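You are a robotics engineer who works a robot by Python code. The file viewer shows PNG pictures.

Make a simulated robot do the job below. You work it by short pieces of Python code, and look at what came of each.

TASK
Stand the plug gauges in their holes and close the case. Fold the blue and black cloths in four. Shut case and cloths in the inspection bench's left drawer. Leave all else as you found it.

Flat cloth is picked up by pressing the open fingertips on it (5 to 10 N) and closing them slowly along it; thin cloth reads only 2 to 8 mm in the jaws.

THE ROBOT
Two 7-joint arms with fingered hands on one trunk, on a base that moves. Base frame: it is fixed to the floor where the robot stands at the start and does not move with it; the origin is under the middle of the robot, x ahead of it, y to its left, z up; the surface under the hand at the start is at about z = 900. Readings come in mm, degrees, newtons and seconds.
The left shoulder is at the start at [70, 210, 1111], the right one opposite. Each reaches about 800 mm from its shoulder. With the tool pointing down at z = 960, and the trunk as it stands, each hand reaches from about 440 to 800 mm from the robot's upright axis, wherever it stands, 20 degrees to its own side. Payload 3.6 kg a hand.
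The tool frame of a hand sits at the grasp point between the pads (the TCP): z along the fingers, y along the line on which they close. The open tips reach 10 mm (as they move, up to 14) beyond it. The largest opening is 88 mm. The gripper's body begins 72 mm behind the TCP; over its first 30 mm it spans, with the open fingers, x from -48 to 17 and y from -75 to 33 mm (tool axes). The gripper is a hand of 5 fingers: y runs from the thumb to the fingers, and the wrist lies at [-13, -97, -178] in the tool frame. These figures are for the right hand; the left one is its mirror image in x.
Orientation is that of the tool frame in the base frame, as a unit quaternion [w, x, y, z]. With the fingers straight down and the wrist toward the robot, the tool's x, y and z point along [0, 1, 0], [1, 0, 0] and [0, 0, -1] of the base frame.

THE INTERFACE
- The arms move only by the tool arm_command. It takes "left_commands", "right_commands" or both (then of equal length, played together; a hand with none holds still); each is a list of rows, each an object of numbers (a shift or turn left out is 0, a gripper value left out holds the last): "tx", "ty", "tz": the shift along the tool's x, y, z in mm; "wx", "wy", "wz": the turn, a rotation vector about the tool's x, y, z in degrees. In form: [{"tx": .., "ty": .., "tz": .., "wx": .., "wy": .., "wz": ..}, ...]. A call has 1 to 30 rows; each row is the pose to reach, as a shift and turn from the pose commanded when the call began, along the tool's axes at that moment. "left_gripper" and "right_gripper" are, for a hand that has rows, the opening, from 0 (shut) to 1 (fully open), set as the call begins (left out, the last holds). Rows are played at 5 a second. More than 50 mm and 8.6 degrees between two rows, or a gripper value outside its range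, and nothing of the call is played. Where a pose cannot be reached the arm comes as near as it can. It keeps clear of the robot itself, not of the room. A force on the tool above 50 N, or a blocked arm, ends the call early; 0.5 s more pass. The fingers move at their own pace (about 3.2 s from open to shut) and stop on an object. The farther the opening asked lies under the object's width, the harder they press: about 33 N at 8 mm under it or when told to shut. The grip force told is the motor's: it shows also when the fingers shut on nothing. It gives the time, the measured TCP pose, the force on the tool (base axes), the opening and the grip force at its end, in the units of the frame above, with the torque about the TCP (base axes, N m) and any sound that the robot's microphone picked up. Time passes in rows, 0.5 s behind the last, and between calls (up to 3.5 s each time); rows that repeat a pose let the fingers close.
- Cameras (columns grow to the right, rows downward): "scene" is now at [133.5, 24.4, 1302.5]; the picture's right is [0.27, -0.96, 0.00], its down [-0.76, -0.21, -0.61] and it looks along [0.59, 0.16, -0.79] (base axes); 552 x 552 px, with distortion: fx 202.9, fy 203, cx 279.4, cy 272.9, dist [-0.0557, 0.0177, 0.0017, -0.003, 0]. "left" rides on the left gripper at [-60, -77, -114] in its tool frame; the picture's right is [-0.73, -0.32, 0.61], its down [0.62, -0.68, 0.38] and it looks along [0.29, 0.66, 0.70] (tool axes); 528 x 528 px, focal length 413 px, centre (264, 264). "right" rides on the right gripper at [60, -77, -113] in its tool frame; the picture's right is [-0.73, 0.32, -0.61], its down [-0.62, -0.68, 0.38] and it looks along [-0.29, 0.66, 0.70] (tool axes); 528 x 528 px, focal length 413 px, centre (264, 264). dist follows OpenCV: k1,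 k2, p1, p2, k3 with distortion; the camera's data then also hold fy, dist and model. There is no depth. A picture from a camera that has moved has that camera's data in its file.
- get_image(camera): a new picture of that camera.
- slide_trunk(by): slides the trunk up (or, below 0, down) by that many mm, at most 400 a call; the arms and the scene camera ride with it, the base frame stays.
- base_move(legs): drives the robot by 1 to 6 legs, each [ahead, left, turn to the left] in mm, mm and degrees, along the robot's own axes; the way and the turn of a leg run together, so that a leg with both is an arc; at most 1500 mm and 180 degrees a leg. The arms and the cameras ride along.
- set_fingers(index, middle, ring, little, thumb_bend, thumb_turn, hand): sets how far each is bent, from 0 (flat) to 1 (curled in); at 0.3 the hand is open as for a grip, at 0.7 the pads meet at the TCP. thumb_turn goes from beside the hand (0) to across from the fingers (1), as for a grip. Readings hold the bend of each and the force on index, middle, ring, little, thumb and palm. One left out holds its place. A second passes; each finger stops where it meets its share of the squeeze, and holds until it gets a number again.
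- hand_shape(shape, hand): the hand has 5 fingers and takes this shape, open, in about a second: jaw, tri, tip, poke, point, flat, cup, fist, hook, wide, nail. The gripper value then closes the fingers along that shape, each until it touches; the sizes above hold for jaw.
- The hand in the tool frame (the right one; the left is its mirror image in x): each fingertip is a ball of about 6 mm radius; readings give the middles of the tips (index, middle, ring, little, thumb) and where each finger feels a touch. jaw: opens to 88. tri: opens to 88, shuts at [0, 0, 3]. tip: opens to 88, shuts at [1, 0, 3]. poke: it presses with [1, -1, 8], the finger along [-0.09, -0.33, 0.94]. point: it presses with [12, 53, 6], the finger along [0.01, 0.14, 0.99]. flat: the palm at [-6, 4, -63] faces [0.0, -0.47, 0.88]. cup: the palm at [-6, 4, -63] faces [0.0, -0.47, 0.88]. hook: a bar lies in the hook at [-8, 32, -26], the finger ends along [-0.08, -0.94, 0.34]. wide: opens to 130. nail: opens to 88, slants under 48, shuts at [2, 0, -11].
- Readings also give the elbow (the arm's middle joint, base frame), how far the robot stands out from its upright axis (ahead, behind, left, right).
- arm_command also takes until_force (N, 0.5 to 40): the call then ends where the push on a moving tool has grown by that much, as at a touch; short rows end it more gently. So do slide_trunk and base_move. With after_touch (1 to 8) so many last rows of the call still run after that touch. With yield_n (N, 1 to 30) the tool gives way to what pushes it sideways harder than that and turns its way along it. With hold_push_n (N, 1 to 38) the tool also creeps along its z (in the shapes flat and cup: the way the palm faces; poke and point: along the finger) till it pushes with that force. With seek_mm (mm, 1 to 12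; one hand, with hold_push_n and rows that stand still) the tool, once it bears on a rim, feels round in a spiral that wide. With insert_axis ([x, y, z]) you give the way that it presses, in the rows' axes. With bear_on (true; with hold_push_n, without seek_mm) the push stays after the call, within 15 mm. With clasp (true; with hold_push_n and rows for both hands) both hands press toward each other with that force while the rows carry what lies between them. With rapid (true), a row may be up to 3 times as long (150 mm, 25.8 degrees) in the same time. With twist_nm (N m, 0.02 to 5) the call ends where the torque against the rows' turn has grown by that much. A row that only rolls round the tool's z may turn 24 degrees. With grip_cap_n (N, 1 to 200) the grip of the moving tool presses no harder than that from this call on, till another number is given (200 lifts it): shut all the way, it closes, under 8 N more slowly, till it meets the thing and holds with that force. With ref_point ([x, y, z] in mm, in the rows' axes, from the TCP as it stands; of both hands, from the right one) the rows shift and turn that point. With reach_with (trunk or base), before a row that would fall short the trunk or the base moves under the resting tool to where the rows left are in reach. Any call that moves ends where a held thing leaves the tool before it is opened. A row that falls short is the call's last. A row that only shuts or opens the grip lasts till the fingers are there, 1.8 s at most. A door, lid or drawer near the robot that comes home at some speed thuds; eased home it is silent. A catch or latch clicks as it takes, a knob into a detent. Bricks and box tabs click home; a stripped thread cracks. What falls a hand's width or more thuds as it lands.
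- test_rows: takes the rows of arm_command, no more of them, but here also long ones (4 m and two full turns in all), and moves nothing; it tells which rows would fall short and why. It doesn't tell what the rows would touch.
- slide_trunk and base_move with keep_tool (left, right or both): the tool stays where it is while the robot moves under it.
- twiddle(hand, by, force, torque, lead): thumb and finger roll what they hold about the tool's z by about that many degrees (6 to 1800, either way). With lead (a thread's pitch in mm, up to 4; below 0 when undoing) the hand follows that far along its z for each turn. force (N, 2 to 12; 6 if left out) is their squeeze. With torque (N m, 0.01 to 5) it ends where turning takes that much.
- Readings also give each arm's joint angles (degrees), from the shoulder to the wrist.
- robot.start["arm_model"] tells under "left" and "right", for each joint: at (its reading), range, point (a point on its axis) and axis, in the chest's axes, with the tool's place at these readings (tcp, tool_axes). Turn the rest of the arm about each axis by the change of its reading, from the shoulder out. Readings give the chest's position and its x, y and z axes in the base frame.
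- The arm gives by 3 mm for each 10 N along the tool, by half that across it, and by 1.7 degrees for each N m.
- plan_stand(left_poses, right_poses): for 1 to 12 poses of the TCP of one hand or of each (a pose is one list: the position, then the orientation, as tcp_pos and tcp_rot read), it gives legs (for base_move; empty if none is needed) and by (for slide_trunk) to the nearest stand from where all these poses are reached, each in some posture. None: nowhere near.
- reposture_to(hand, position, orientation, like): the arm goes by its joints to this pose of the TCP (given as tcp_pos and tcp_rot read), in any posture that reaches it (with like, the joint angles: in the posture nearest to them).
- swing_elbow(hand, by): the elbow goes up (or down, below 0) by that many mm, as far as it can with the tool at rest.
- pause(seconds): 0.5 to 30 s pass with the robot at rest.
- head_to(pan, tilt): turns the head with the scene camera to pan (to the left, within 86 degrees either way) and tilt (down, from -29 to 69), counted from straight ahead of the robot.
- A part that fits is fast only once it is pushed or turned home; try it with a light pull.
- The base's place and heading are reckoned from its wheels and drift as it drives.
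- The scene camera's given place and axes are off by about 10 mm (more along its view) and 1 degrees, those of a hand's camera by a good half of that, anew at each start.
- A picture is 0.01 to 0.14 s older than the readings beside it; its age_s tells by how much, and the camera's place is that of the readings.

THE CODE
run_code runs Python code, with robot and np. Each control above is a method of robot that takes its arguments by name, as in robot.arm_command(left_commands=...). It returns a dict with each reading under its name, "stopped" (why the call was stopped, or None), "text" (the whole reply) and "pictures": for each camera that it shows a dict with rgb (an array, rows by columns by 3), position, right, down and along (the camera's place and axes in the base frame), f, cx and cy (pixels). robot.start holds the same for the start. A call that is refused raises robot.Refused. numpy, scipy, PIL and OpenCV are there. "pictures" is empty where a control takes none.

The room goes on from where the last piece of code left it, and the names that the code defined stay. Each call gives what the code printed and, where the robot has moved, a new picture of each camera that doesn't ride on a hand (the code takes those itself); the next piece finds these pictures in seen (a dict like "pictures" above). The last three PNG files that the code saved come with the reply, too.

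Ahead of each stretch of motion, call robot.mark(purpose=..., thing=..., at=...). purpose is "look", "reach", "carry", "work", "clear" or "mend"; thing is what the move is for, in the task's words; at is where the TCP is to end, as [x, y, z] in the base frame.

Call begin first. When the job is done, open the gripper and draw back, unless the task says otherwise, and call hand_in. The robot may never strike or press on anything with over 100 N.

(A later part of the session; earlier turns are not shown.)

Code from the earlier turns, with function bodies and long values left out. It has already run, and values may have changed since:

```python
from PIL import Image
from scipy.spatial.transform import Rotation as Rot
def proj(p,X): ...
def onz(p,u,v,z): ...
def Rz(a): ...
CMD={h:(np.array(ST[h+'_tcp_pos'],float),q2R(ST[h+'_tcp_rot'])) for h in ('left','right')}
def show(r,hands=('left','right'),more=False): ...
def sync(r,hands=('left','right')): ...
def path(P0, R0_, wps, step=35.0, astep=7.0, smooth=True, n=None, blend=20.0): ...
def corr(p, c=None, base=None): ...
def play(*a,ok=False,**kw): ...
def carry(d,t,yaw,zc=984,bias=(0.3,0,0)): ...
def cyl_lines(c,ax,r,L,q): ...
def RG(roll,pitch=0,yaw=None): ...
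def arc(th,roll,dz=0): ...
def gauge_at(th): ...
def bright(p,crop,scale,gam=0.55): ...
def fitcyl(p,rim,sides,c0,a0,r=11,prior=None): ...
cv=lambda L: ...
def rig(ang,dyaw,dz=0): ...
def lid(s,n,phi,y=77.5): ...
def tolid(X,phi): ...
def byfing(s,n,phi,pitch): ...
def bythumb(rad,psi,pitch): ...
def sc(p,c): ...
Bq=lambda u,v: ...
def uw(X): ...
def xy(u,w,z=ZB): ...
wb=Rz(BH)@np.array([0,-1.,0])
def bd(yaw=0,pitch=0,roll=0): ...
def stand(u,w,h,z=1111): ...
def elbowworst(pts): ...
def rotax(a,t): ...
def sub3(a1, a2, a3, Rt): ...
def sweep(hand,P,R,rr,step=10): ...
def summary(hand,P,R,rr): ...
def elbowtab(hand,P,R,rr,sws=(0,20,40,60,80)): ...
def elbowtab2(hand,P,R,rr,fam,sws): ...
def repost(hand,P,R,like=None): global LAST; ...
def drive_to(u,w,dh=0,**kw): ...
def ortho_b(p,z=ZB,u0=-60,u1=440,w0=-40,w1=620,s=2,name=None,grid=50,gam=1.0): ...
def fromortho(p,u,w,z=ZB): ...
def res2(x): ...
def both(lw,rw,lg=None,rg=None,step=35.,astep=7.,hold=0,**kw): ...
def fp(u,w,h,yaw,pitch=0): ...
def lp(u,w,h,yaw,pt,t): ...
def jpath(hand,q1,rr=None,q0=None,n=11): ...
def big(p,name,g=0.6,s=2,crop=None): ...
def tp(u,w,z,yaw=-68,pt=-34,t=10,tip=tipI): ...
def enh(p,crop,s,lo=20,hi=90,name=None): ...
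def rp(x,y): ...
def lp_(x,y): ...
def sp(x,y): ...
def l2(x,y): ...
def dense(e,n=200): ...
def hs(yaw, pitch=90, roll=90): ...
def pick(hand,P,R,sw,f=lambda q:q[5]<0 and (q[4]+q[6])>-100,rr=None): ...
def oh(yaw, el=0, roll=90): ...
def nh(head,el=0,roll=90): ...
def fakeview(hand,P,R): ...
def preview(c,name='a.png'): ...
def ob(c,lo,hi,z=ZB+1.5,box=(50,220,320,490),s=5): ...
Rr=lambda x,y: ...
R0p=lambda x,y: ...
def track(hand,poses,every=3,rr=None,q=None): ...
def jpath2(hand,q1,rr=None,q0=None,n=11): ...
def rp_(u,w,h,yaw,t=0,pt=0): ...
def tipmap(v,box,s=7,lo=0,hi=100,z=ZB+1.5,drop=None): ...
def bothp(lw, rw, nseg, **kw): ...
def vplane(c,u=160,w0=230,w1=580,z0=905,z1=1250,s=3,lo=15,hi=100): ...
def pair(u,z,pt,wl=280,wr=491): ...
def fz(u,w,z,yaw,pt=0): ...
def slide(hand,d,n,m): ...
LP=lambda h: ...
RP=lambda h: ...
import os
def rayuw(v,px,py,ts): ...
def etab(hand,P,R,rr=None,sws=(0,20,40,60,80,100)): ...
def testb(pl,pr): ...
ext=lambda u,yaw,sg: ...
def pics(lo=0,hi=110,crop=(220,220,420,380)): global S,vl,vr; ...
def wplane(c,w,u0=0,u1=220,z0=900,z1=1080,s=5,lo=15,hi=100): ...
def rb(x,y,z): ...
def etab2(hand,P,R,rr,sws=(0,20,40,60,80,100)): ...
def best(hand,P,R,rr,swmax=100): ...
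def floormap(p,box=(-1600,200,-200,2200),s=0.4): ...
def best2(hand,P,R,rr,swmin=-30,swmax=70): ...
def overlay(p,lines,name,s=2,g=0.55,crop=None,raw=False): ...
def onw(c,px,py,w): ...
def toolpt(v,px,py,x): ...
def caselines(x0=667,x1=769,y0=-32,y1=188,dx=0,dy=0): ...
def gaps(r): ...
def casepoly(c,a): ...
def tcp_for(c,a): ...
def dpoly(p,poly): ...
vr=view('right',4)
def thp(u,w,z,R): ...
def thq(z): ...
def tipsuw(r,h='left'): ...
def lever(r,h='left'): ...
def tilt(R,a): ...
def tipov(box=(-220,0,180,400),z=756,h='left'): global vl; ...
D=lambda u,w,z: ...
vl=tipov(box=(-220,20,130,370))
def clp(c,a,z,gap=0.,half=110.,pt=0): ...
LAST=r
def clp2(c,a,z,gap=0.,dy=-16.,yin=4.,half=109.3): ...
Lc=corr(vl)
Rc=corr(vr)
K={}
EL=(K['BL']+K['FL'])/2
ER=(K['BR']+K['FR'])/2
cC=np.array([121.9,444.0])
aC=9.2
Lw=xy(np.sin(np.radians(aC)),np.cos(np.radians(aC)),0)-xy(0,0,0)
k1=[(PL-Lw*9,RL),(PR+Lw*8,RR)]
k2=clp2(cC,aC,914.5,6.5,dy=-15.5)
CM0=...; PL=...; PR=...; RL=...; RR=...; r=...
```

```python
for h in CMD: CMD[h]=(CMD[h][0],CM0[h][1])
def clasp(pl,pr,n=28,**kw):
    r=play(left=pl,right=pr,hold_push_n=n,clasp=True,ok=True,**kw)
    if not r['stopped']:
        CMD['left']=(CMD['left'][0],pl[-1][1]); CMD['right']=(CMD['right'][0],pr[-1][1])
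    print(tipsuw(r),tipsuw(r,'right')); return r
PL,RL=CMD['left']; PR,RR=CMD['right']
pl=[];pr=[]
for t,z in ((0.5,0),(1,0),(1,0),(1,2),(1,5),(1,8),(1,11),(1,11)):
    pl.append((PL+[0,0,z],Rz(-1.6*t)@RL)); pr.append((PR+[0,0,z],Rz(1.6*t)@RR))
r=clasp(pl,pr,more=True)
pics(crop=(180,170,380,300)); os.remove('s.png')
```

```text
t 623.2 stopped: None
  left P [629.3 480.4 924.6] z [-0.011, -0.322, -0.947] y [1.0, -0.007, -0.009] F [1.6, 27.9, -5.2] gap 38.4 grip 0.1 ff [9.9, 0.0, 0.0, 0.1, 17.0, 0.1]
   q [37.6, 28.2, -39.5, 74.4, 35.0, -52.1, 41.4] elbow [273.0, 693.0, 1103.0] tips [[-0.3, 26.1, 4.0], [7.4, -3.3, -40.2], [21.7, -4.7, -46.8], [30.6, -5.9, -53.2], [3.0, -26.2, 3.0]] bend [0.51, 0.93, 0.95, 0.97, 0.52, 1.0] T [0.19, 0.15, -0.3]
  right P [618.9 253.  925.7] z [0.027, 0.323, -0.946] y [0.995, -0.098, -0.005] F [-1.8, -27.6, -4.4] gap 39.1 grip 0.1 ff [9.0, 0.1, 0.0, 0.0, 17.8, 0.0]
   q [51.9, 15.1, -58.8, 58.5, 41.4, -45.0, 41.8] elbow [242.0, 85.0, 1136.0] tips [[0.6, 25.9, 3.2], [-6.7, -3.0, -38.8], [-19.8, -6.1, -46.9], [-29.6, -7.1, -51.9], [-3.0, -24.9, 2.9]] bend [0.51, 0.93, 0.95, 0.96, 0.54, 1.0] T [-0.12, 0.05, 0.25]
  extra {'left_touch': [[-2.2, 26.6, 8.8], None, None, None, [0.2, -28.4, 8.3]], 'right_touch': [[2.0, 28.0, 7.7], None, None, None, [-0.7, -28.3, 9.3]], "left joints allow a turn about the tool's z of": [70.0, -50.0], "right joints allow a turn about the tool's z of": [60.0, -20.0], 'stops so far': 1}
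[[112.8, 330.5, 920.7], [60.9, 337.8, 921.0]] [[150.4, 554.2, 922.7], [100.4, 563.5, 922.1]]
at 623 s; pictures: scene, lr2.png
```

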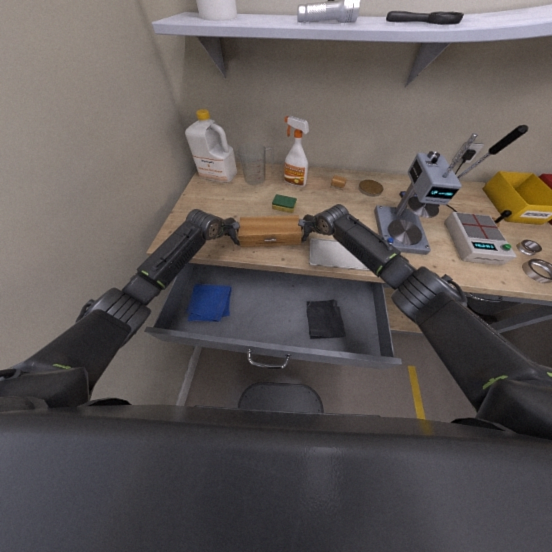

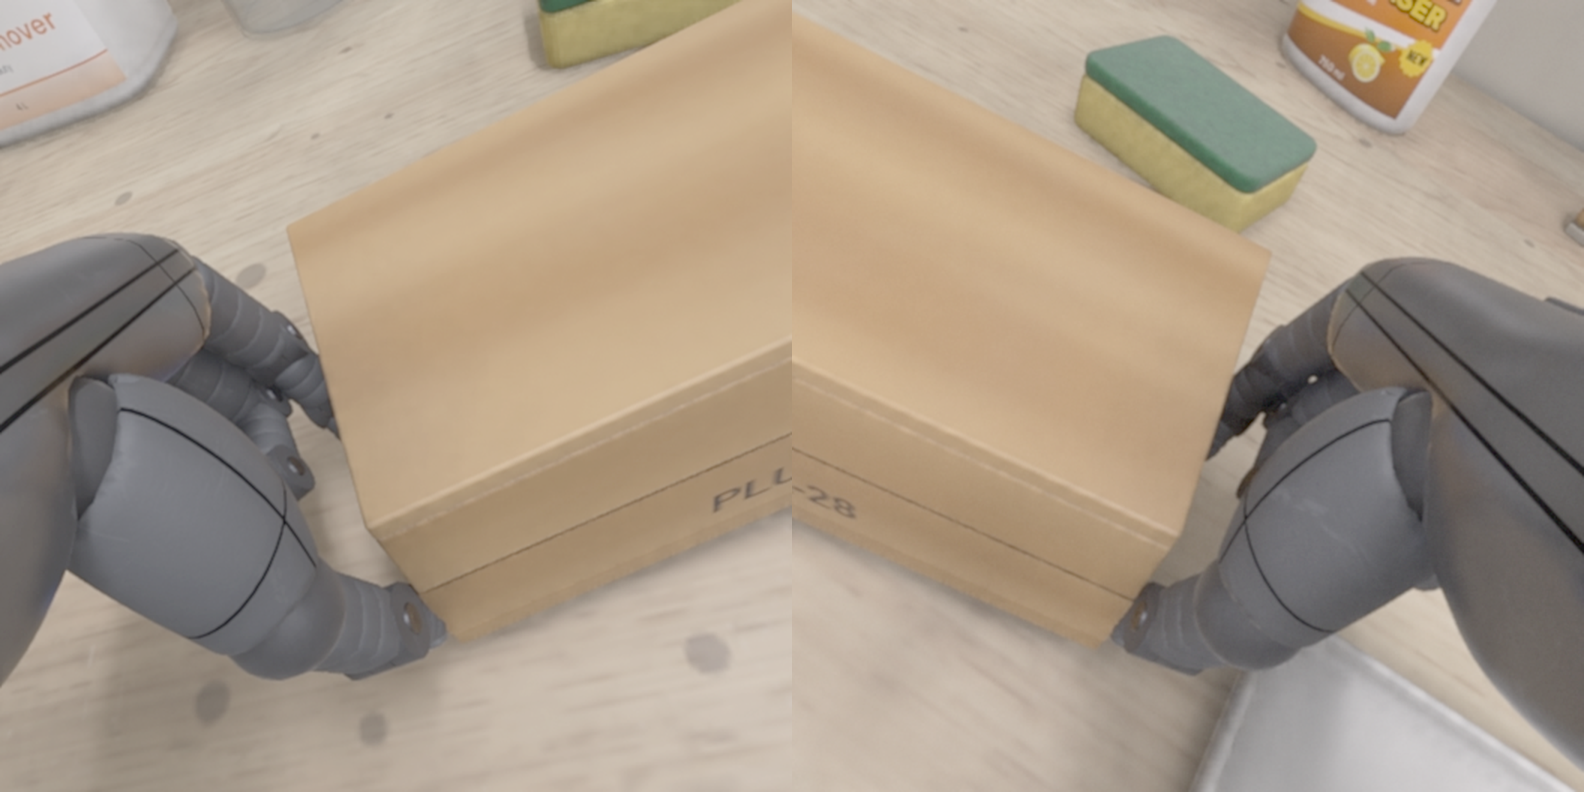

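```python
def flatp(c,a,z,s,tiltin,beta,tip=np.array([-9.,88.,-18.]),half=109.3):
    # s=-1 left, +1 right ; fingers point down (tilted inward by tiltin, forward by beta), palm faces the case
    Lw=xy(np.sin(np.radians(a)),np.cos(np.radians(a)),0)-xy(0,0,0); Dw=np.cross([0,0,1.],Lw); 
    nin=-s*Lw; dn=np.array([0,0,-1.])
    d0=dn*np.cos(np.radians(beta))+Dw*np.sin(np.radians(beta))
    t=np.radians(tiltin); d=d0*np.cos(t)+nin*np.sin(t); n=nin*np.cos(t)-d0*np.sin(t)
    y=0.88*d-0.47*n; zz=0.47*d+0.88*n; y/=np.linalg.norm(y); zz/=np.linalg.norm(zz)
    R=np.stack([np.cross(y,zz),y,zz],1); tp=tip*np.array([s,1,1])
    return xy(c[0],c[1],z)+s*(half+6)*Lw-R@tp,R
for zc in (1310,1400):
  rr=stand(-542,552,3.4,zc); print('chest',zc)
  for tin,beta in ((15,0),(15,20),(30,0),(30,20),(15,40)):
    o=[]
    for c,a,z in (((122,444),9,916),((-105,460),0,935),((-115,462),0,762)):
        o.append((best2('left',*flatp(c,a,z,-1,tin,beta),rr,-30,80),best2('right',*flatp(c,a,z,1,tin,beta),rr,-30,110)))
    print(tin,beta,o)
```

```text
chest 1310
15 0 [('   -   ', '   -   '), (' 18@ 80', ' 34@ 90'), (' 28@ 80', ' 50@ 90')]
15 20 [(' 34@ 80', ' 37@100'), (' 27@ 80', ' 20@ 60'), (' 46@ 80', ' 43@ 50')]
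30 0 [('   -   ', '   -   '), (' 17@ 80', ' 36@ 80'), (' 19@ 80', ' 51@ 90')]
30 20 [(' 25@ 80', '   -   '), (' 31@ 80', ' 25@ 50'), (' 32@ 80', ' 56@ 70')]
15 40 [(' 56@ 80', ' 51@ 90'), (' 20@ 50', ' 14@ 10'), (' 52@ 70', ' 47@ 30')]
chest 1400
15 0 [('   -   ', '   -   '), (' 23@ 80', ' 45@ 90'), (' 30@ 80', ' 48@ 80')]
15 20 [(' 37@ 80', '   -   '), (' 40@ 80', ' 32@ 60'), (' 49@ 80', ' 52@ 70')]
30 0 [('   -   ', '   -   '), (' 19@ 80', ' 50@ 90'), ('   -   ', ' 42@100')]
30 20 [('   -   ', '   -   '), (' 32@ 80', ' 40@ 60'), (' 25@ 80', ' 44@ 60')]
15 40 [(' 55@ 70', ' 40@ 80'), (' 36@ 60', ' 30@ 10'), (' 49@ 60', ' 52@ 80')]
at 623 s; pictures: none, as the robot has not moved
```

```python
robot.mark(purpose='mend',thing='case',at=[float(v) for v in CMD['right'][0]])
PL,RL=CMD['left']; PR,RR=CMD['right']
r=clasp([(PL-[0,0,z],RL) for z in (3,6,8.5,9)],[(PR-[0,0,z],RR) for z in (3,6,8.5,9)],n=24)
PL,RL=CMD['left']; PR,RR=CMD['right']
r=play(left=[(PL-Lw*d,RL) for d in (6,12,15)],right=[(PR+Lw*d,RR) for d in (6,12,15)],ok=True); sync(r); print(tipsuw(r),tipsuw(r,'right'))
pics(crop=(180,170,380,300)); os.remove('s.png')
```

```text
t 624.7 stopped: None
  left P [629.5 481.  919.3] z [-0.003, -0.328, -0.945] y [1.0, -0.007, -0.0] F [-0.2, 25.7, 3.4] gap 40.2 grip 0.0 ff [10.5, 0.1, 0.0, 0.0, 14.2, 0.0]
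  right P [618.8 252.3 919.4] z [0.037, 0.326, -0.945] y [0.995, -0.097, 0.005] F [-1.8, -24.2, 0.9] gap 39.0 grip 0.1 ff [8.4, 0.1, 0.0, 0.0, 15.3, 0.0]
  extra {'left_touch': [[-3.0, 27.3, 8.6], None, None, None, [-1.1, -30.2, 8.3]], 'right_touch': [[2.9, 25.9, 9.8], None, None, None, [-0.1, -29.6, 8.0]], "left joints allow a turn about the tool's z of": [70.0, -50.0], "right joints allow a turn about the tool's z of": [60.0, -20.0], 'stops so far': 1}
[[111.7, 329.6, 916.6], [60.2, 338.6, 916.8]] [[149.4, 555.8, 916.5], [97.8, 564.6, 915.5]]
  NOTE left off by [-1.3 -7.3 -1.2]
  NOTE right off by [-0.4  7.7 -1. ]
t 626.0 stopped: None
  left P [629.  488.7 918.1] z [-0.008, -0.337, -0.941] y [1.0, -0.012, -0.004] F [-1.4, 6.6, -0.5] gap 37.1 grip 0.1 ff [0.0, 0.0, 0.0, 0.1, 5.6, 0.0]
  right P [617.6 245.  918.4] z [0.032, 0.333, -0.942] y [0.996, -0.092, 0.001] F [-1.9, -7.0, -1.7] gap 38.6 grip 0.1 ff [0.0, 0.0, 0.1, 0.0, 6.9, 0.0]
  extra {'left_touch': [None, None, None, None, [-8.3, -28.1, 9.3]], 'right_touch': [None, None, None, None, [7.4, -28.0, 8.3]], "left joints allow a turn about the tool's z of": [70.0, -50.0], "right joints allow a turn about the tool's z of": [60.0, -20.0], 'stops so far': 1}
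[[109.8, 322.8, 914.8], [62.1, 337.3, 916.6]] [[149.7, 563.1, 915.4], [99.1, 565.1, 916.9]]
at 626 s; pictures: scene, lr2.png
```

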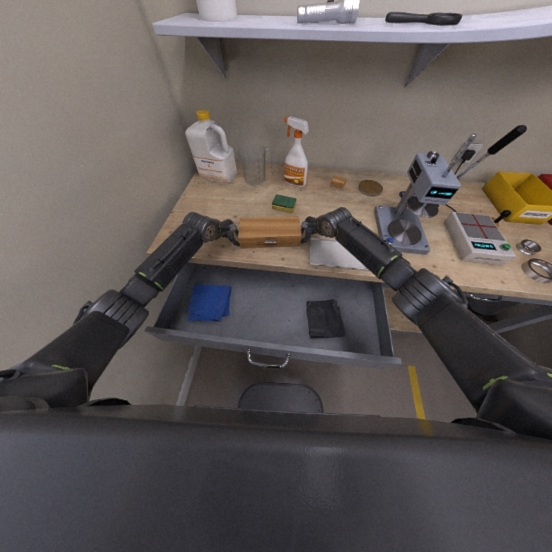

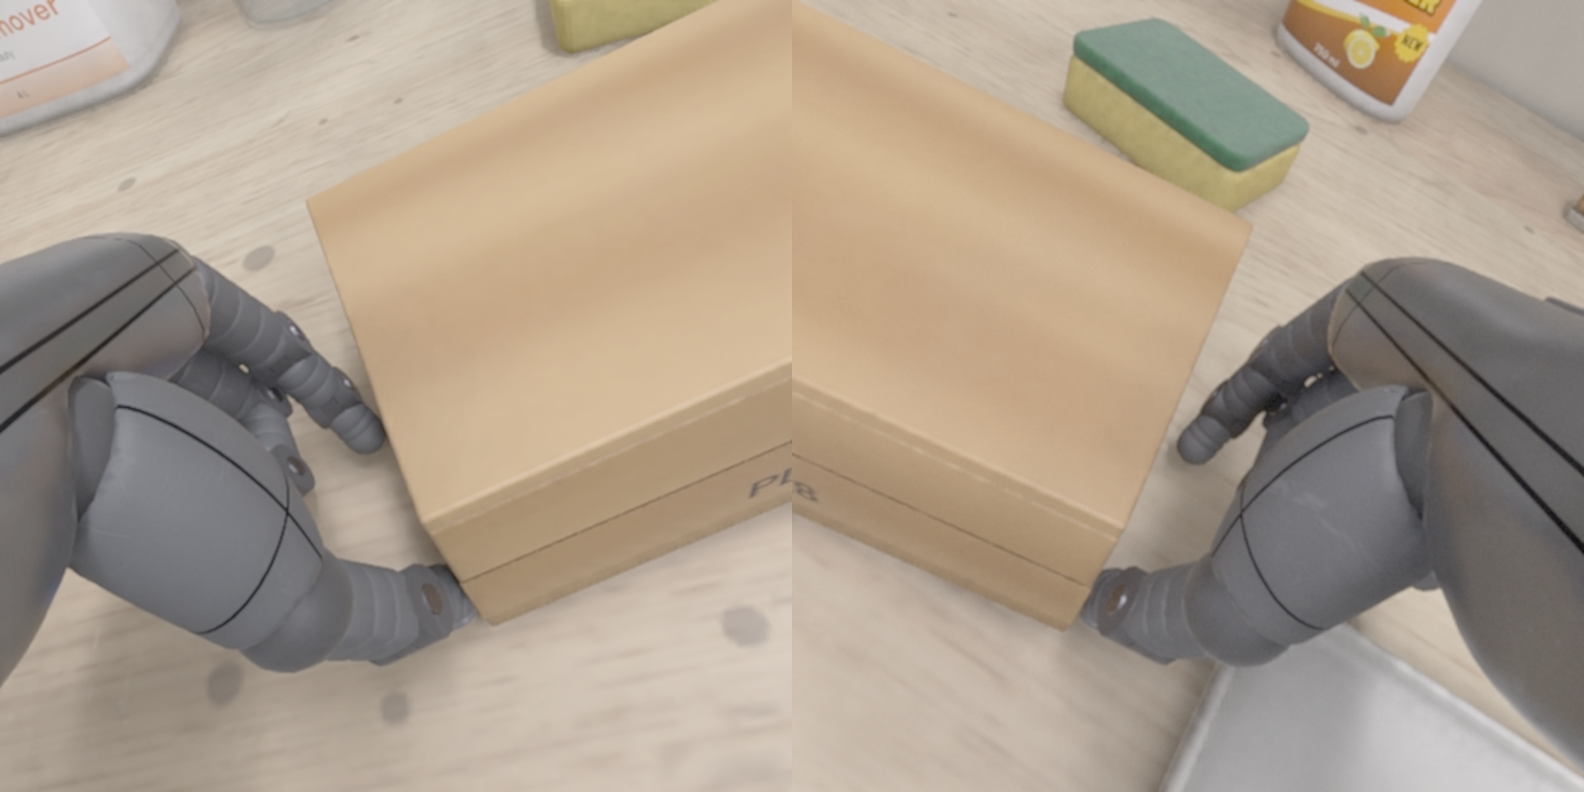

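```python
PL,RL=CMD['left']; PR,RR=CMD['right']
r=play(left=[(PL-Lw*d,RL) for d in (5,8,8)],right=[(PR+Lw*d,RR) for d in (5,8,8)],ok=True,quiet=True); sync(r)
print(r['stopped'],r['left_finger forces'],r['right_finger forces'],r['left_fingertips'][4],r['right_fingertips'][4])
Lc=corr(vl); Rc=corr(vr); K={}
for nm,c,px in (('BL',Lc,(306,202)),('FL',Lc,(425,525)),('BR',Rc,(1253-792,226)),('FR',Rc,(1124-792,530))):
    K[nm]=uw(onz(c,px[0]/1.5,px[1]/1.5,961))[:2]
EL=(K['BL']+K['FL'])/2; ER=(K['BR']+K['FR'])/2; cC=(EL+ER)/2; aC=np.degrees(np.arctan2((ER-EL)[0],(ER-EL)[1])); print(cC,aC,np.linalg.norm(ER-EL))
ROLL=14
k2=clp2(cC,aC,913.5,6,dy=0,yin=0.7)
if max(r['left_finger forces']+r['right_finger forces'])<1 and not r['stopped']:
    km=clp2(cC,aC,914.5,11,dy=-3,yin=1)
    pl,pr=bothp([km[0],k2[0]],[km[1],k2[1]],[2,1])
    r=play(left=pl,right=pr,lg=0.56,rg=0.56,more=True); print(tipsuw(r),tipsuw(r,'right'))
pics(crop=(180,170,380,300)); os.remove('s.png')
```

```text
NOTE right off by [0.2 2.9 1.6]
None [0.0, 0.0, 0.1, 0.0, 0.0, 0.1] [0.0, 0.0, 0.0, 0.0, 0.0, 0.0] [0.3, -26.2, 1.9] [1.2, -24.9, 3.0]
[121.  443.9] 9.348567764554943 218.30656316830647
t 628.8 stopped: None
  left P [645.6 488.5 915.7] z [-0.008, -0.243, -0.97] y [0.999, -0.033, -0.0] F [-0.2, 1.1, 0.7] gap 49.3 grip 0.1 ff [0.0, 0.0, 0.0, 0.0, 0.0, 0.0]
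   q [41.1, 26.0, -41.4, 67.3, 34.0, -51.0, 36.8] elbow [286.0, 679.0, 1111.0] tips [[-0.1, 31.3, 3.6], [7.4, -3.3, -40.2], [21.7, -4.7, -46.8], [30.6, -5.9, -53.2], [-0.6, -30.8, 2.7]] bend [0.47, 0.93, 0.95, 0.97, 0.5, 1.0] T [-0.1, 0.12, -0.05]
  right P [633.5 243.9 916. ] z [0.02, 0.242, -0.97] y [0.998, -0.062, 0.005] F [-0.9, -1.2, 0.4] gap 47.2 grip 0.1 ff [0.0, 0.0, 0.0, 0.0, 0.0, 0.1]
   q [54.8, 11.0, -60.0, 48.6, 42.5, -42.8, 34.7] elbow [256.0, 106.0, 1146.0] tips [[0.0, 31.2, 2.5], [-6.7, -3.0, -38.8], [-19.8, -6.1, -46.9], [-29.6, -7.1, -51.9], [0.1, -31.0, 3.1]] bend [0.47, 0.93, 0.95, 0.96, 0.48, 1.0] T [0.14, -0.04, 0.04]
  extra {"left joints allow a turn about the tool's z of": [60.0, -80.0], "right joints allow a turn about the tool's z of": [50.0, -20.0], 'stops so far': 1}
[[132.2, 318.2, 912.2], [71.1, 329.6, 913.2]] [[171.8, 559.2, 913.7], [110.3, 568.3, 912.9]]
at 629 s; pictures: scene, lr2.png
```

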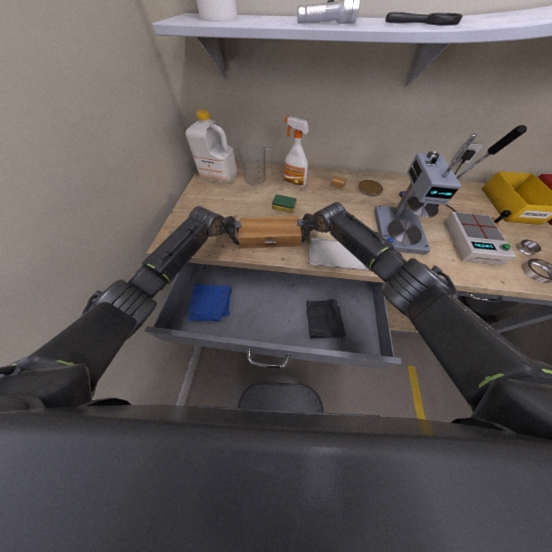

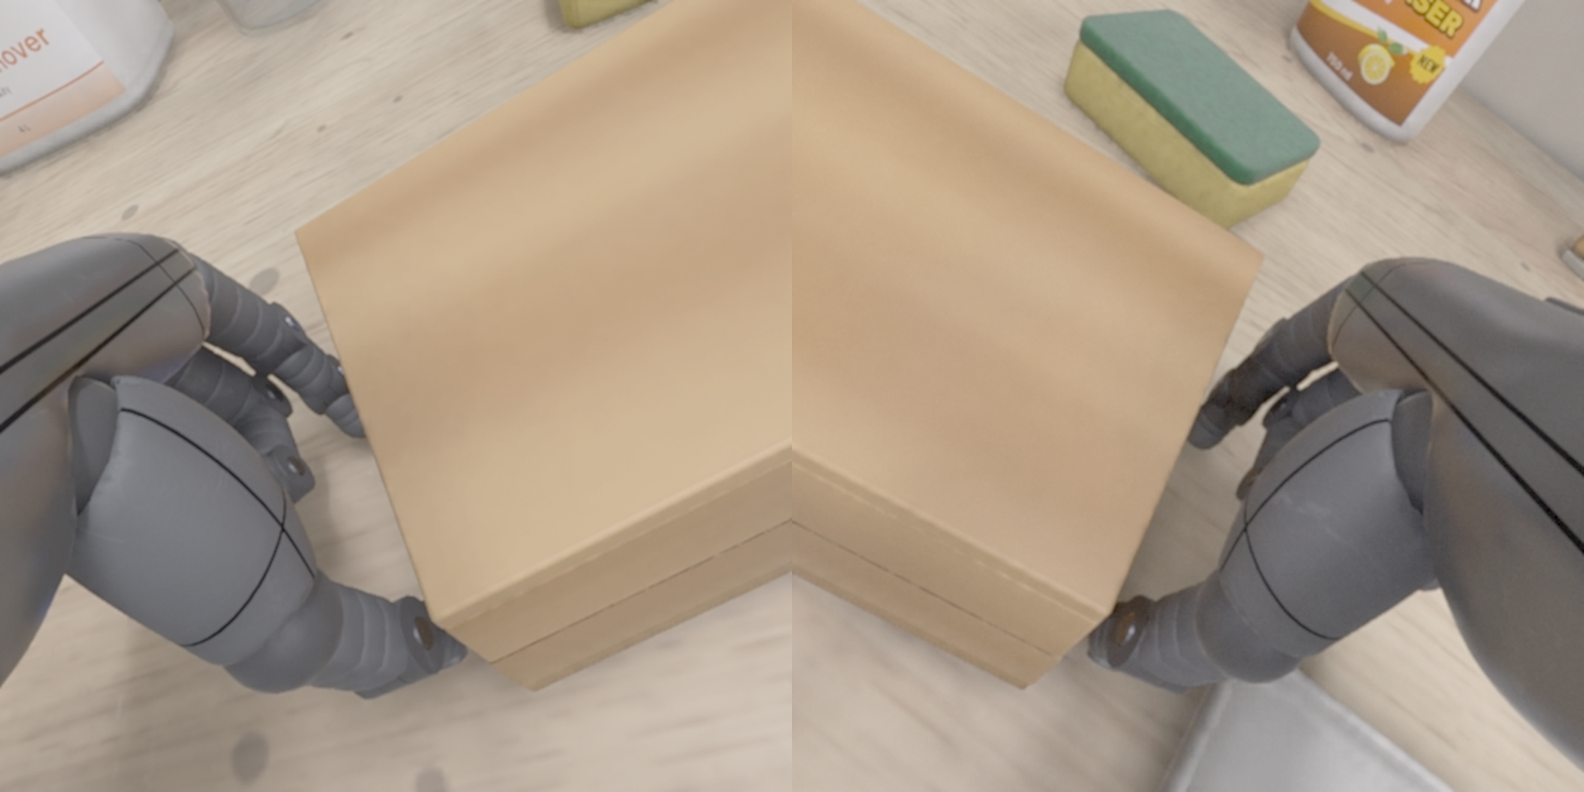

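```python
robot.mark(purpose='carry',thing='case',at=[float(v) for v in clp((-115,462),0,760)[1][0]])
PL,RL=CMD['left']; PR,RR=CMD['right']
r=clasp([(PL,RL)]*14,[(PR,RR)]*14,n=35,more=True)
pics(crop=(180,170,380,300)); os.remove('s.png'); VL0,VR0=vl,vr
```

```text
t 632.3 stopped: None
  left P [645.4 476.2 916.5] z [0.002, -0.228, -0.974] y [1.0, -0.007, 0.004] F [0.5, 34.4, 1.8] gap 43.8 grip 0.3 ff [27.7, 0.0, 0.0, 0.0, 5.7, 0.0]
   q [41.5, 23.9, -41.7, 66.9, 29.9, -52.4, 40.1] elbow [289.0, 668.0, 1109.0] tips [[2.3, 31.1, 3.0], [6.8, -2.2, -43.8], [21.1, -4.4, -49.9], [30.8, -6.5, -54.7], [5.1, -25.0, 2.1]] bend [0.46, 0.96, 0.98, 0.99, 0.51, 1.0] T [0.06, 0.12, 0.7]
  right P [635.2 255.5 916.2] z [0.026, 0.225, -0.974] y [0.996, -0.094, 0.005] F [-4.7, -34.5, 4.4] gap 44.6 grip 1.1 ff [27.5, 0.0, 0.0, 0.0, 5.9, 0.1]
   q [55.2, 8.6, -60.3, 47.1, 38.4, -43.8, 38.9] elbow [260.0, 118.0, 1147.0] tips [[-1.3, 30.7, 2.5], [-6.9, -3.5, -42.2], [-21.3, -5.9, -48.7], [-30.3, -6.7, -53.1], [-6.3, -27.3, 1.7]] bend [0.47, 0.95, 0.97, 0.98, 0.52, 1.0] T [0.01, 0.01, -0.64]
  extra {'left_mean force': [0.41, 26.28, 1.69], 'left_touch': [[-0.5, 33.1, 6.6], None, None, None, [0.9, -25.3, 2.7]], 'right_mean force': [-3.25, -26.14, 3.23], 'right_touch': [[0.0, 31.7, 6.8], None, None, None, [-1.7, -26.9, 2.7]], "left joints allow a turn about the tool's z of": [60.0, -70.0], "right joints allow a turn about the tool's z of": [40.0, -20.0], 'stops so far': 1}
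[[133.8, 327.1, 913.2], [78.2, 335.7, 913.2]] [[170.9, 549.9, 913.6], [113.9, 561.8, 913.0]]
at 632 s; pictures: scene, lr2.png
```

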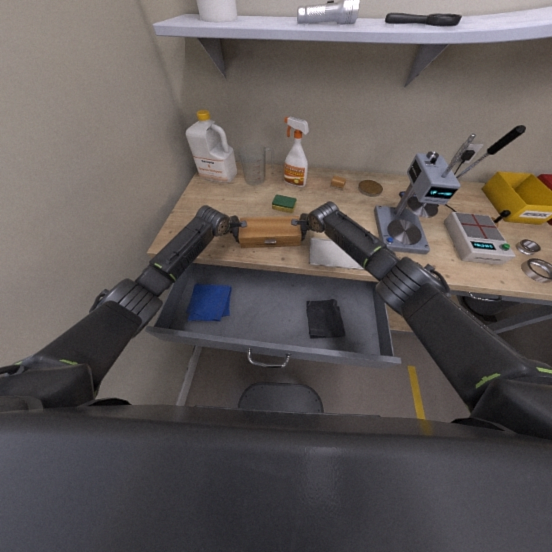

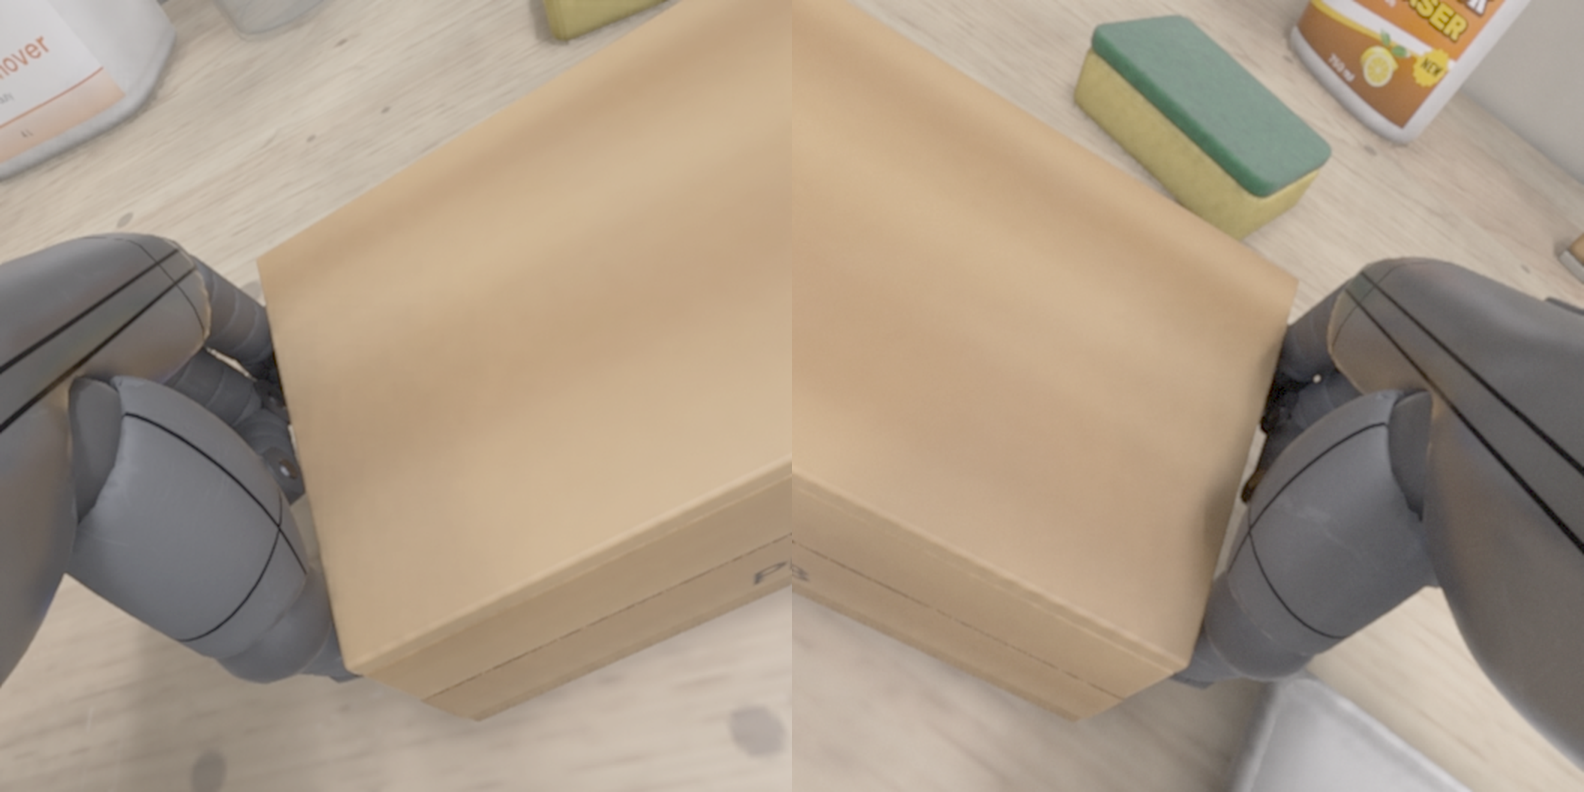

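```python
PL,RL=CMD['left']; PR,RR=CMD['right']
pl=[];pr=[]
for t,z in ((0.4,0),(0.8,0),(1,0),(1,0),(1,2),(1,5),(1,9),(1,13),(1,13),(1,13)):
    pl.append((PL+[0,0,z],Rz(2.8*t)@RL)); pr.append((PR+[0,0,z],Rz(-2.8*t)@RR))
r=clasp(pl,pr,n=35,more=True)
pics(crop=(180,170,380,300)); os.remove('s.png')
```

```text
t 634.5 stopped: None
  left P [646.  473.9 924.6] z [0.004, -0.225, -0.974] y [0.999, 0.037, -0.004] F [1.5, 33.3, -5.4] gap 48.5 grip 0.3 ff [23.3, 0.1, 0.1, 0.0, 9.5, 0.1]
   q [41.1, 24.0, -41.0, 70.0, 27.0, -55.8, 44.4] elbow [288.0, 669.0, 1108.0] tips [[2.7, 33.9, 3.3], [7.3, -2.7, -41.6], [21.1, -5.5, -48.3], [31.0, -6.5, -54.4], [8.8, -26.6, 1.8]] bend [0.44, 0.94, 0.96, 0.98, 0.51, 1.0] T [-0.03, 0.18, 0.48]
  right P [635.1 257.5 923.6] z [0.023, 0.228, -0.973] y [0.991, -0.137, -0.009] F [-1.9, -34.1, -8.5] gap 48.4 grip 0.7 ff [23.6, 0.0, 0.0, 0.0, 9.4, 0.1]
   q [54.9, 9.6, -59.8, 51.2, 35.4, -47.4, 44.1] elbow [258.0, 113.0, 1146.0] tips [[-2.6, 32.8, 3.0], [-6.2, -3.7, -41.1], [-20.7, -6.3, -47.5], [-31.1, -7.3, -52.6], [-9.2, -26.7, 0.5]] bend [0.44, 0.94, 0.96, 0.97, 0.5, 1.0] T [0.23, 0.08, -0.48]
  extra {'left_mean force': [1.43, 33.34, -5.78], 'left_touch': [[0.8, 35.7, 6.4], None, None, None, [4.7, -28.3, 2.2]], 'right_mean force': [-2.02, -33.83, -8.19], 'right_touch': [[-0.3, 35.5, 6.1], None, None, None, [-3.9, -27.1, 0.7]], "left joints allow a turn about the tool's z of": [70.0, -70.0], "right joints allow a turn about the tool's z of": [40.0, -30.0], 'stops so far': 1}
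[[137.1, 326.9, 920.6], [76.9, 335.7, 921.0]] [[172.6, 550.3, 919.8], [113.8, 561.7, 921.2]]
at 635 s; pictures: scene, lr2.png
```

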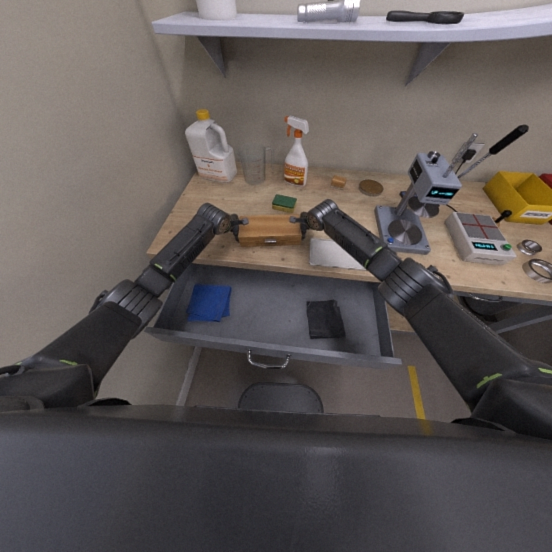

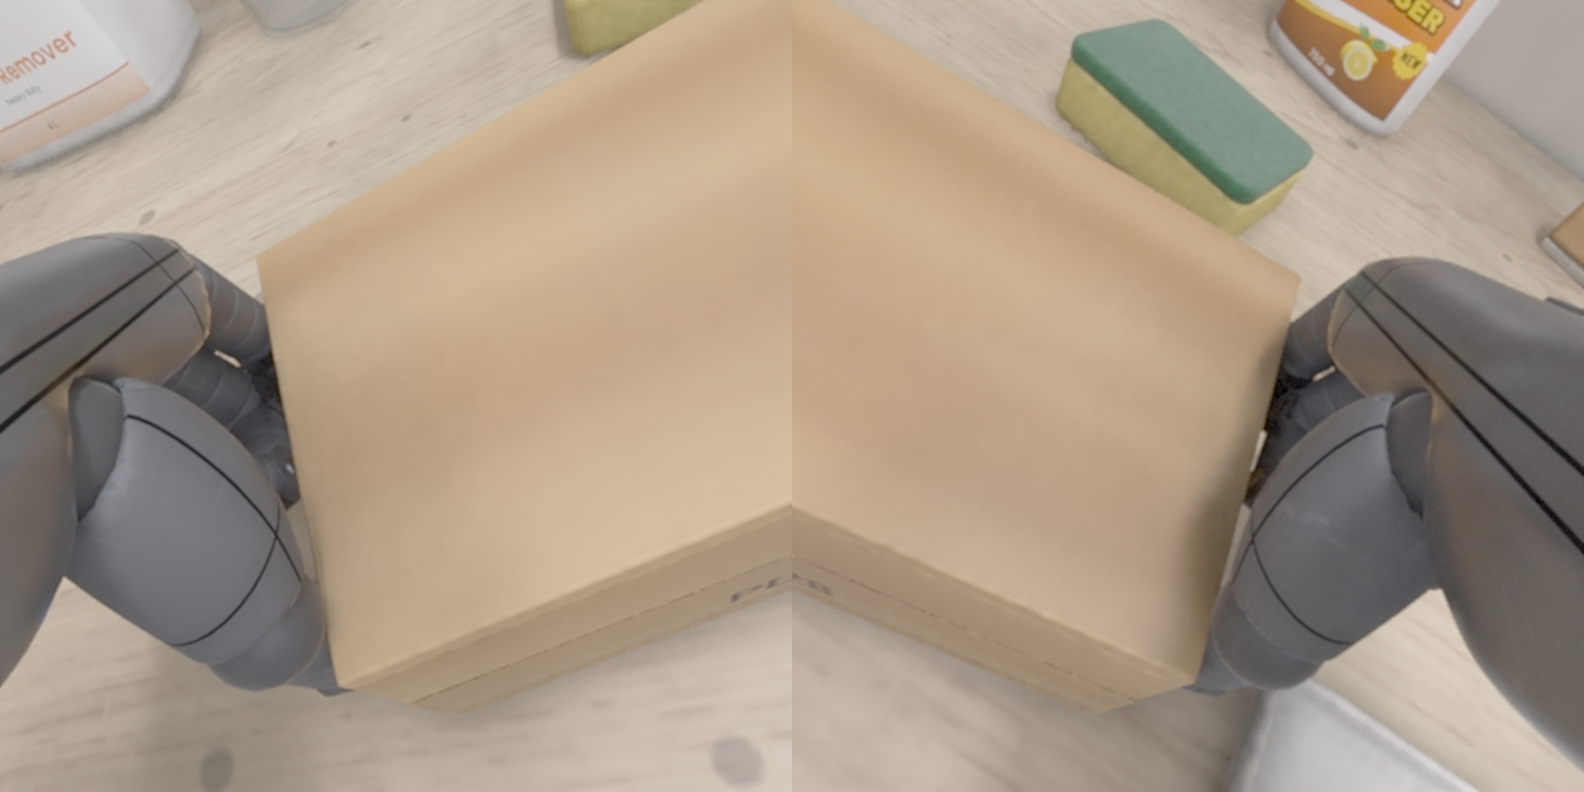

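```python
from scipy.optimize import least_squares
def fitcase(vl,vr,obs):
    Lc=corr(vl); Rc=corr(vr)
    M={'BL':(49,-109.2,56.5),'FL':(-49,-109.2,56.5),'FLb':(-49,-109.2,0),'BR':(49,109.2,56.5),'FR':(-49,109.2,56.5),'FRb':(-49,109.2,0)}
    def W(x,k):
        p=Rot.from_euler('zyx',[-x[3],x[4],x[5]],degrees=True).apply(M[k])+x[:3]; return p
    def res(x):
        o=[]
        for k,px in obs.items():
            c=Lc if 'L' in k else Rc; p=W(x,k); uv=proj(c,xy(*p)[None])[0]
            o+=[uv[0]*1.5-(px[0]-(0 if 'L' in k else 792)),uv[1]*1.5-px[1]]
        return o
    T=(uw(np.array(LAST['left_tcp_pos']))+uw(np.array(LAST['right_tcp_pos'])))/2
    s=least_squares(res,[T[0],T[1],T[2]-12,9,0,0]); print('fit',np.round(s.x,1),'rms',round(np.sqrt(np.mean(s.fun**2)),1),'FLb',np.round(W(s.x,'FLb'),1),'FRb',np.round(W(s.x,'FRb'),1)); return s.x
fitcase(VL0,VR0,dict(BL=(258,260),FL=(347,672),FLb=(478,720),BR=(1299,282),FR=(1186,667),FRb=(1078,720)))
fitcase(vl,vr,dict(BL=(257,258),FL=(337,686),FLb=(457,714),BR=(1301,276),FR=(1198,681),FRb=(1102,713)))
VL1,VR1=vl,vr
r=robot.pause(seconds=2); LAST=r; show(r,more=True)
pics(crop=(180,170,380,300)); os.remove('s.png')
d=np.abs(vl['rgb'].astype(int)-VL1['rgb'].astype(int)).max(2); d2=np.abs(vr['rgb'].astype(int)-VR1['rgb'].astype(int)).max(2)
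Image.fromarray(np.clip(np.hstack([d,d2])*6,0,255).astype(np.uint8)).save('d.png')
```

```text
fit [123.7 443.5 902.6   9.4  -0.5  -0.2] rms 0.8 FLb [ 57.5 343.8 902.2] FRb [ 93.2 559.2 902. ]
fit [127.2 443.1 908.9   9.3  -3.2  -0.6] rms 2.6 FLb [ 61.4 343.2 906.2] FRb [ 96.5 558.7 906. ]
t 636.5 stopped: None
  left P [646.4 474.1 924.3] z [0.007, -0.225, -0.974] y [0.999, 0.038, -0.002] F [2.0, 34.5, -6.2] gap 48.6 grip 0.3 ff [24.0, 0.0, 0.0, 0.0, 10.1, 0.0]
   q [41.2, 23.9, -41.0, 69.9, 27.0, -55.7, 44.4] elbow [288.0, 668.0, 1108.0] tips [[2.7, 33.9, 3.3], [7.3, -2.7, -41.6], [21.1, -5.5, -48.3], [31.0, -6.5, -54.4], [10.4, -26.5, 1.5]] bend [0.44, 0.94, 0.96, 0.98, 0.51, 1.0] T [-0.07, 0.17, 0.48]
  right P [635.  257.9 923.2] z [0.022, 0.229, -0.973] y [0.991, -0.137, -0.01] F [-2.1, -35.4, -8.5] gap 48.5 grip 0.8 ff [24.4, 0.1, 0.0, 0.1, 9.5, 0.0]
   q [54.8, 9.5, -59.8, 51.2, 35.3, -47.5, 44.3] elbow [258.0, 113.0, 1146.0] tips [[-3.1, 33.6, 2.4], [-6.2, -3.7, -41.1], [-20.7, -6.3, -47.5], [-31.1, -7.3, -52.6], [-9.2, -26.7, 0.5]] bend [0.44, 0.94, 0.96, 0.97, 0.5, 1.0] T [0.26, 0.07, -0.48]
  extra {'left_mean force': [1.84, 34.3, -6.07], 'left_touch': [[0.0, 35.2, 6.6], None, None, None, [0.2, -34.7, -19.9]], 'right_mean force': [-2.29, -34.92, -8.75], 'right_touch': [[0.4, 35.1, 6.3], None, None, None, [-4.1, -28.1, 1.0]], 'stops so far': 1}
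at 637 s; pictures: scene, lr2.png, d.png
```

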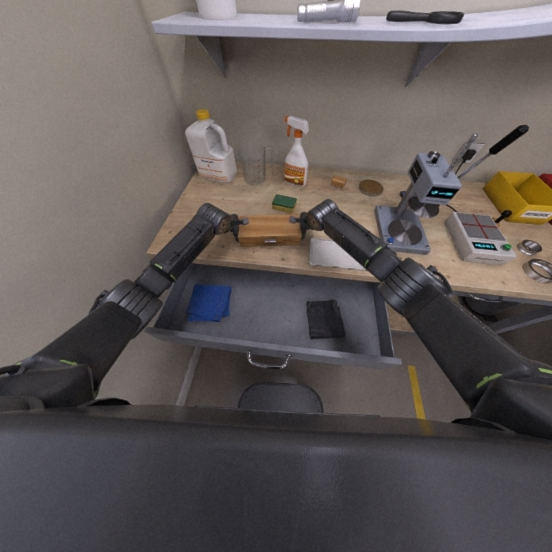

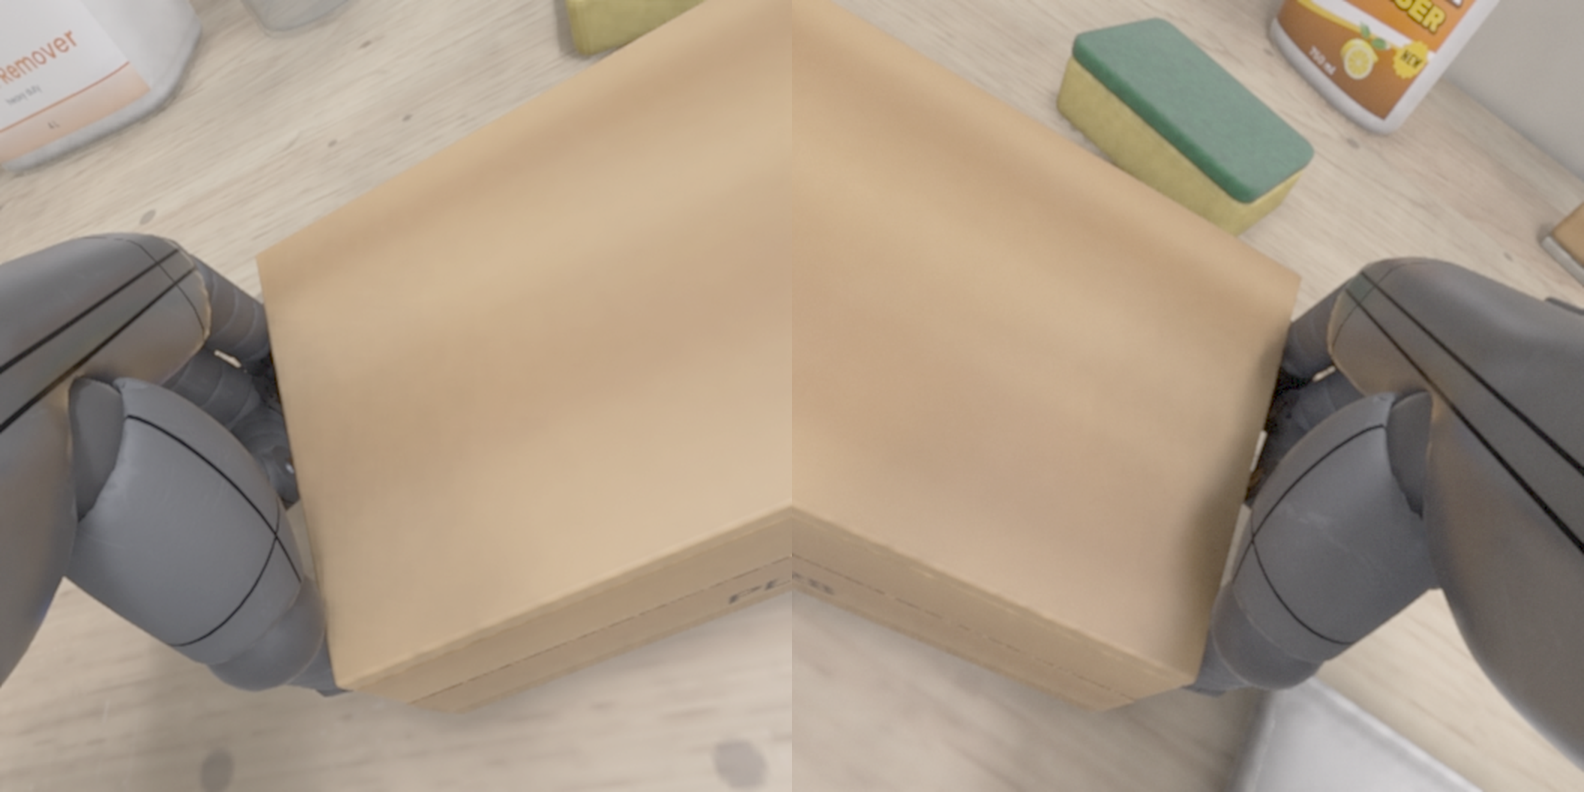

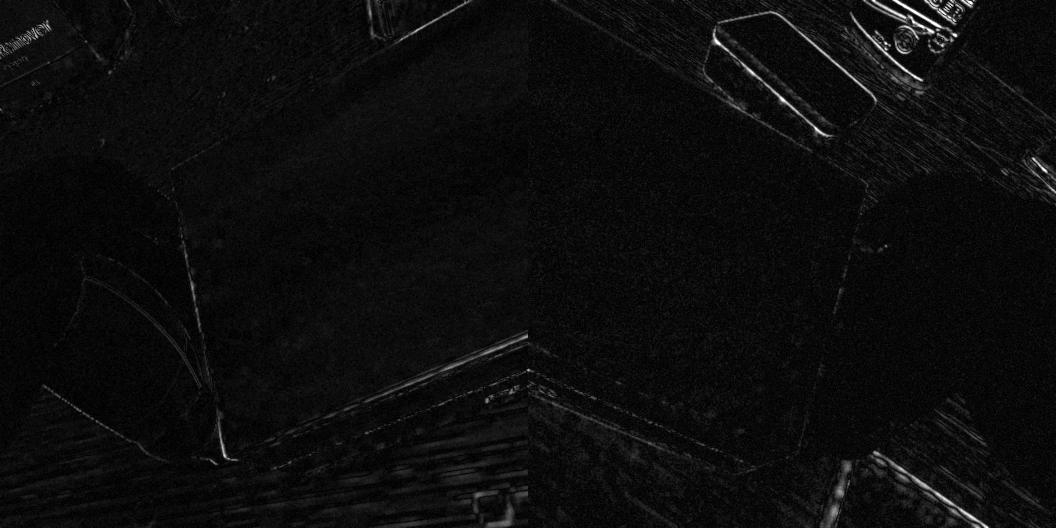

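```python
PL,RL=CMD['left']; PR,RR=CMD['right']
c1=xy(127.2,443.1,0); a1=9.3
def carry(u,w,dz,a,droll=0,dp=0):
    Rt=Rz(a-a1); c=xy(u,w,0); o=[]
    Dv=xy(np.cos(np.radians(a1)),-np.sin(np.radians(a1)),0)-xy(0,0,0); Lv=np.cross(Dv,[0,0,1.])
    for s,(P,R) in ((-1,(PL,RL)),(1,(PR,RR))):
        Rr=Rot.from_rotvec(Dv*np.radians(s*droll)).as_matrix(); Rp=Rot.from_rotvec(-Lv*np.radians(dp)).as_matrix()
        o.append((c+Rt@(P-c1)+np.array([0,0,dz]),Rt@Rp@Rr@R))
    return o
W=[carry(124,443.5,14,9.3,3.5),carry(95,447,22,8,3.5),carry(-70,460,20,1,3.5),carry(-105,462,0,0,3.5,0.5),carry(-112,462,-40,0,3.5,1),carry(-112,462,-146,0,3.5,2)]
for k in (0,-1): print([ (np.round(x[1][:,2]@wb,3),np.round(x[1][2,1],3)) for x in W[k]])
print((np.round(RL[:,2]@wb,3),np.round(RL[2,1],3)))
pl,pr=bothp([x[0] for x in W],[x[1] for x in W],[3,2,7,2,2,6])
print(len(pl)); track('left',pl,4); track('right',pr,4)
print(testb(pl,pr)[:200])
```

```text
[(np.float64(0.294), np.float64(-0.004)), (np.float64(-0.299), np.float64(-0.004))]
[(np.float64(0.3), np.float64(-0.039)), (np.float64(-0.3), np.float64(-0.039))]
(np.float64(0.236), np.float64(0.0))
23
0 [104. 337. 927.] [42, 25, -42, 69, 31, -54, 42] err 0.0 m 27 elb [-282.  217. 1110.]
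4 [ 82. 340. 945.] [41, 32, -45, 79, 35, -54, 48] err 0.0 m 27 elb [-298.  187. 1117.]
8 [ -1. 346. 946.] [34, 45, -50, 101, 34, -54, 58] err 0.0 m 27 elb [-349.  133. 1127.]
12 [-85. 352. 940.] [26, 56, -54, 117, 28, -52, 67] err 0.0 m 27 elb [-397.   96. 1147.]
16 [-117.  354.  876.] [19, 55, -57, 113, 19, -44, 71] err 0.0 m 31 elb [-417.  102. 1130.]
20 [-117.  354.  805.] [16, 48, -59, 99, 15, -36, 69] err 0.0 m 45 elb [-418.  128. 1099.]
22 [-117.  354.  779.] [15, 45, -59, 93, 13, -32, 69] err 0.0 m 49 elb [-417.  140. 1088.]
0 [139. 551. 926.] [55, 10, -60, 51, 38, -46, 42] err 0.0 m 33 elb [-193.  775. 1145.]
4 [113. 554. 944.] [53, 17, -62, 66, 37, -50, 51] err 0.0 m 31 elb [-202.  813. 1139.]
8 [ 16. 562. 945.] [47, 30, -69, 96, 25, -61, 75] err 0.0 m 20 elb [-234.  877. 1125.]
12 [-82. 569. 939.] [46, 37, -81, 116, 14, -71, 96] err 0.0 m 10 elb [-251.  913. 1132.]
16 [-117.  570.  875.] [38, 36, -85, 112, 4, -67, 101] err 0.0 m 14 elb [-278.  909. 1103.]
20 [-117.  570.  804.] [28, 31, -78, 98, -3, -57, 97] err 0.0 m 24 elb [-311.  889. 1067.]
22 [-117.  570.  778.] [24, 29, -75, 92, -5, -52, 96] err 0.0 m 29 elb [-324.  878. 1055.]
every row is in reach
left fingertips at the last pose, as now bent (base frame): [[458.0, 488.0, 778.0], [426.0, 510.0, 820.0], [426.0, 526.0, 822.0], [426.0, 537.0, 825.0], [399.0, 504.0, 778.0]]
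ri
at 637 s; pictures: scene
```

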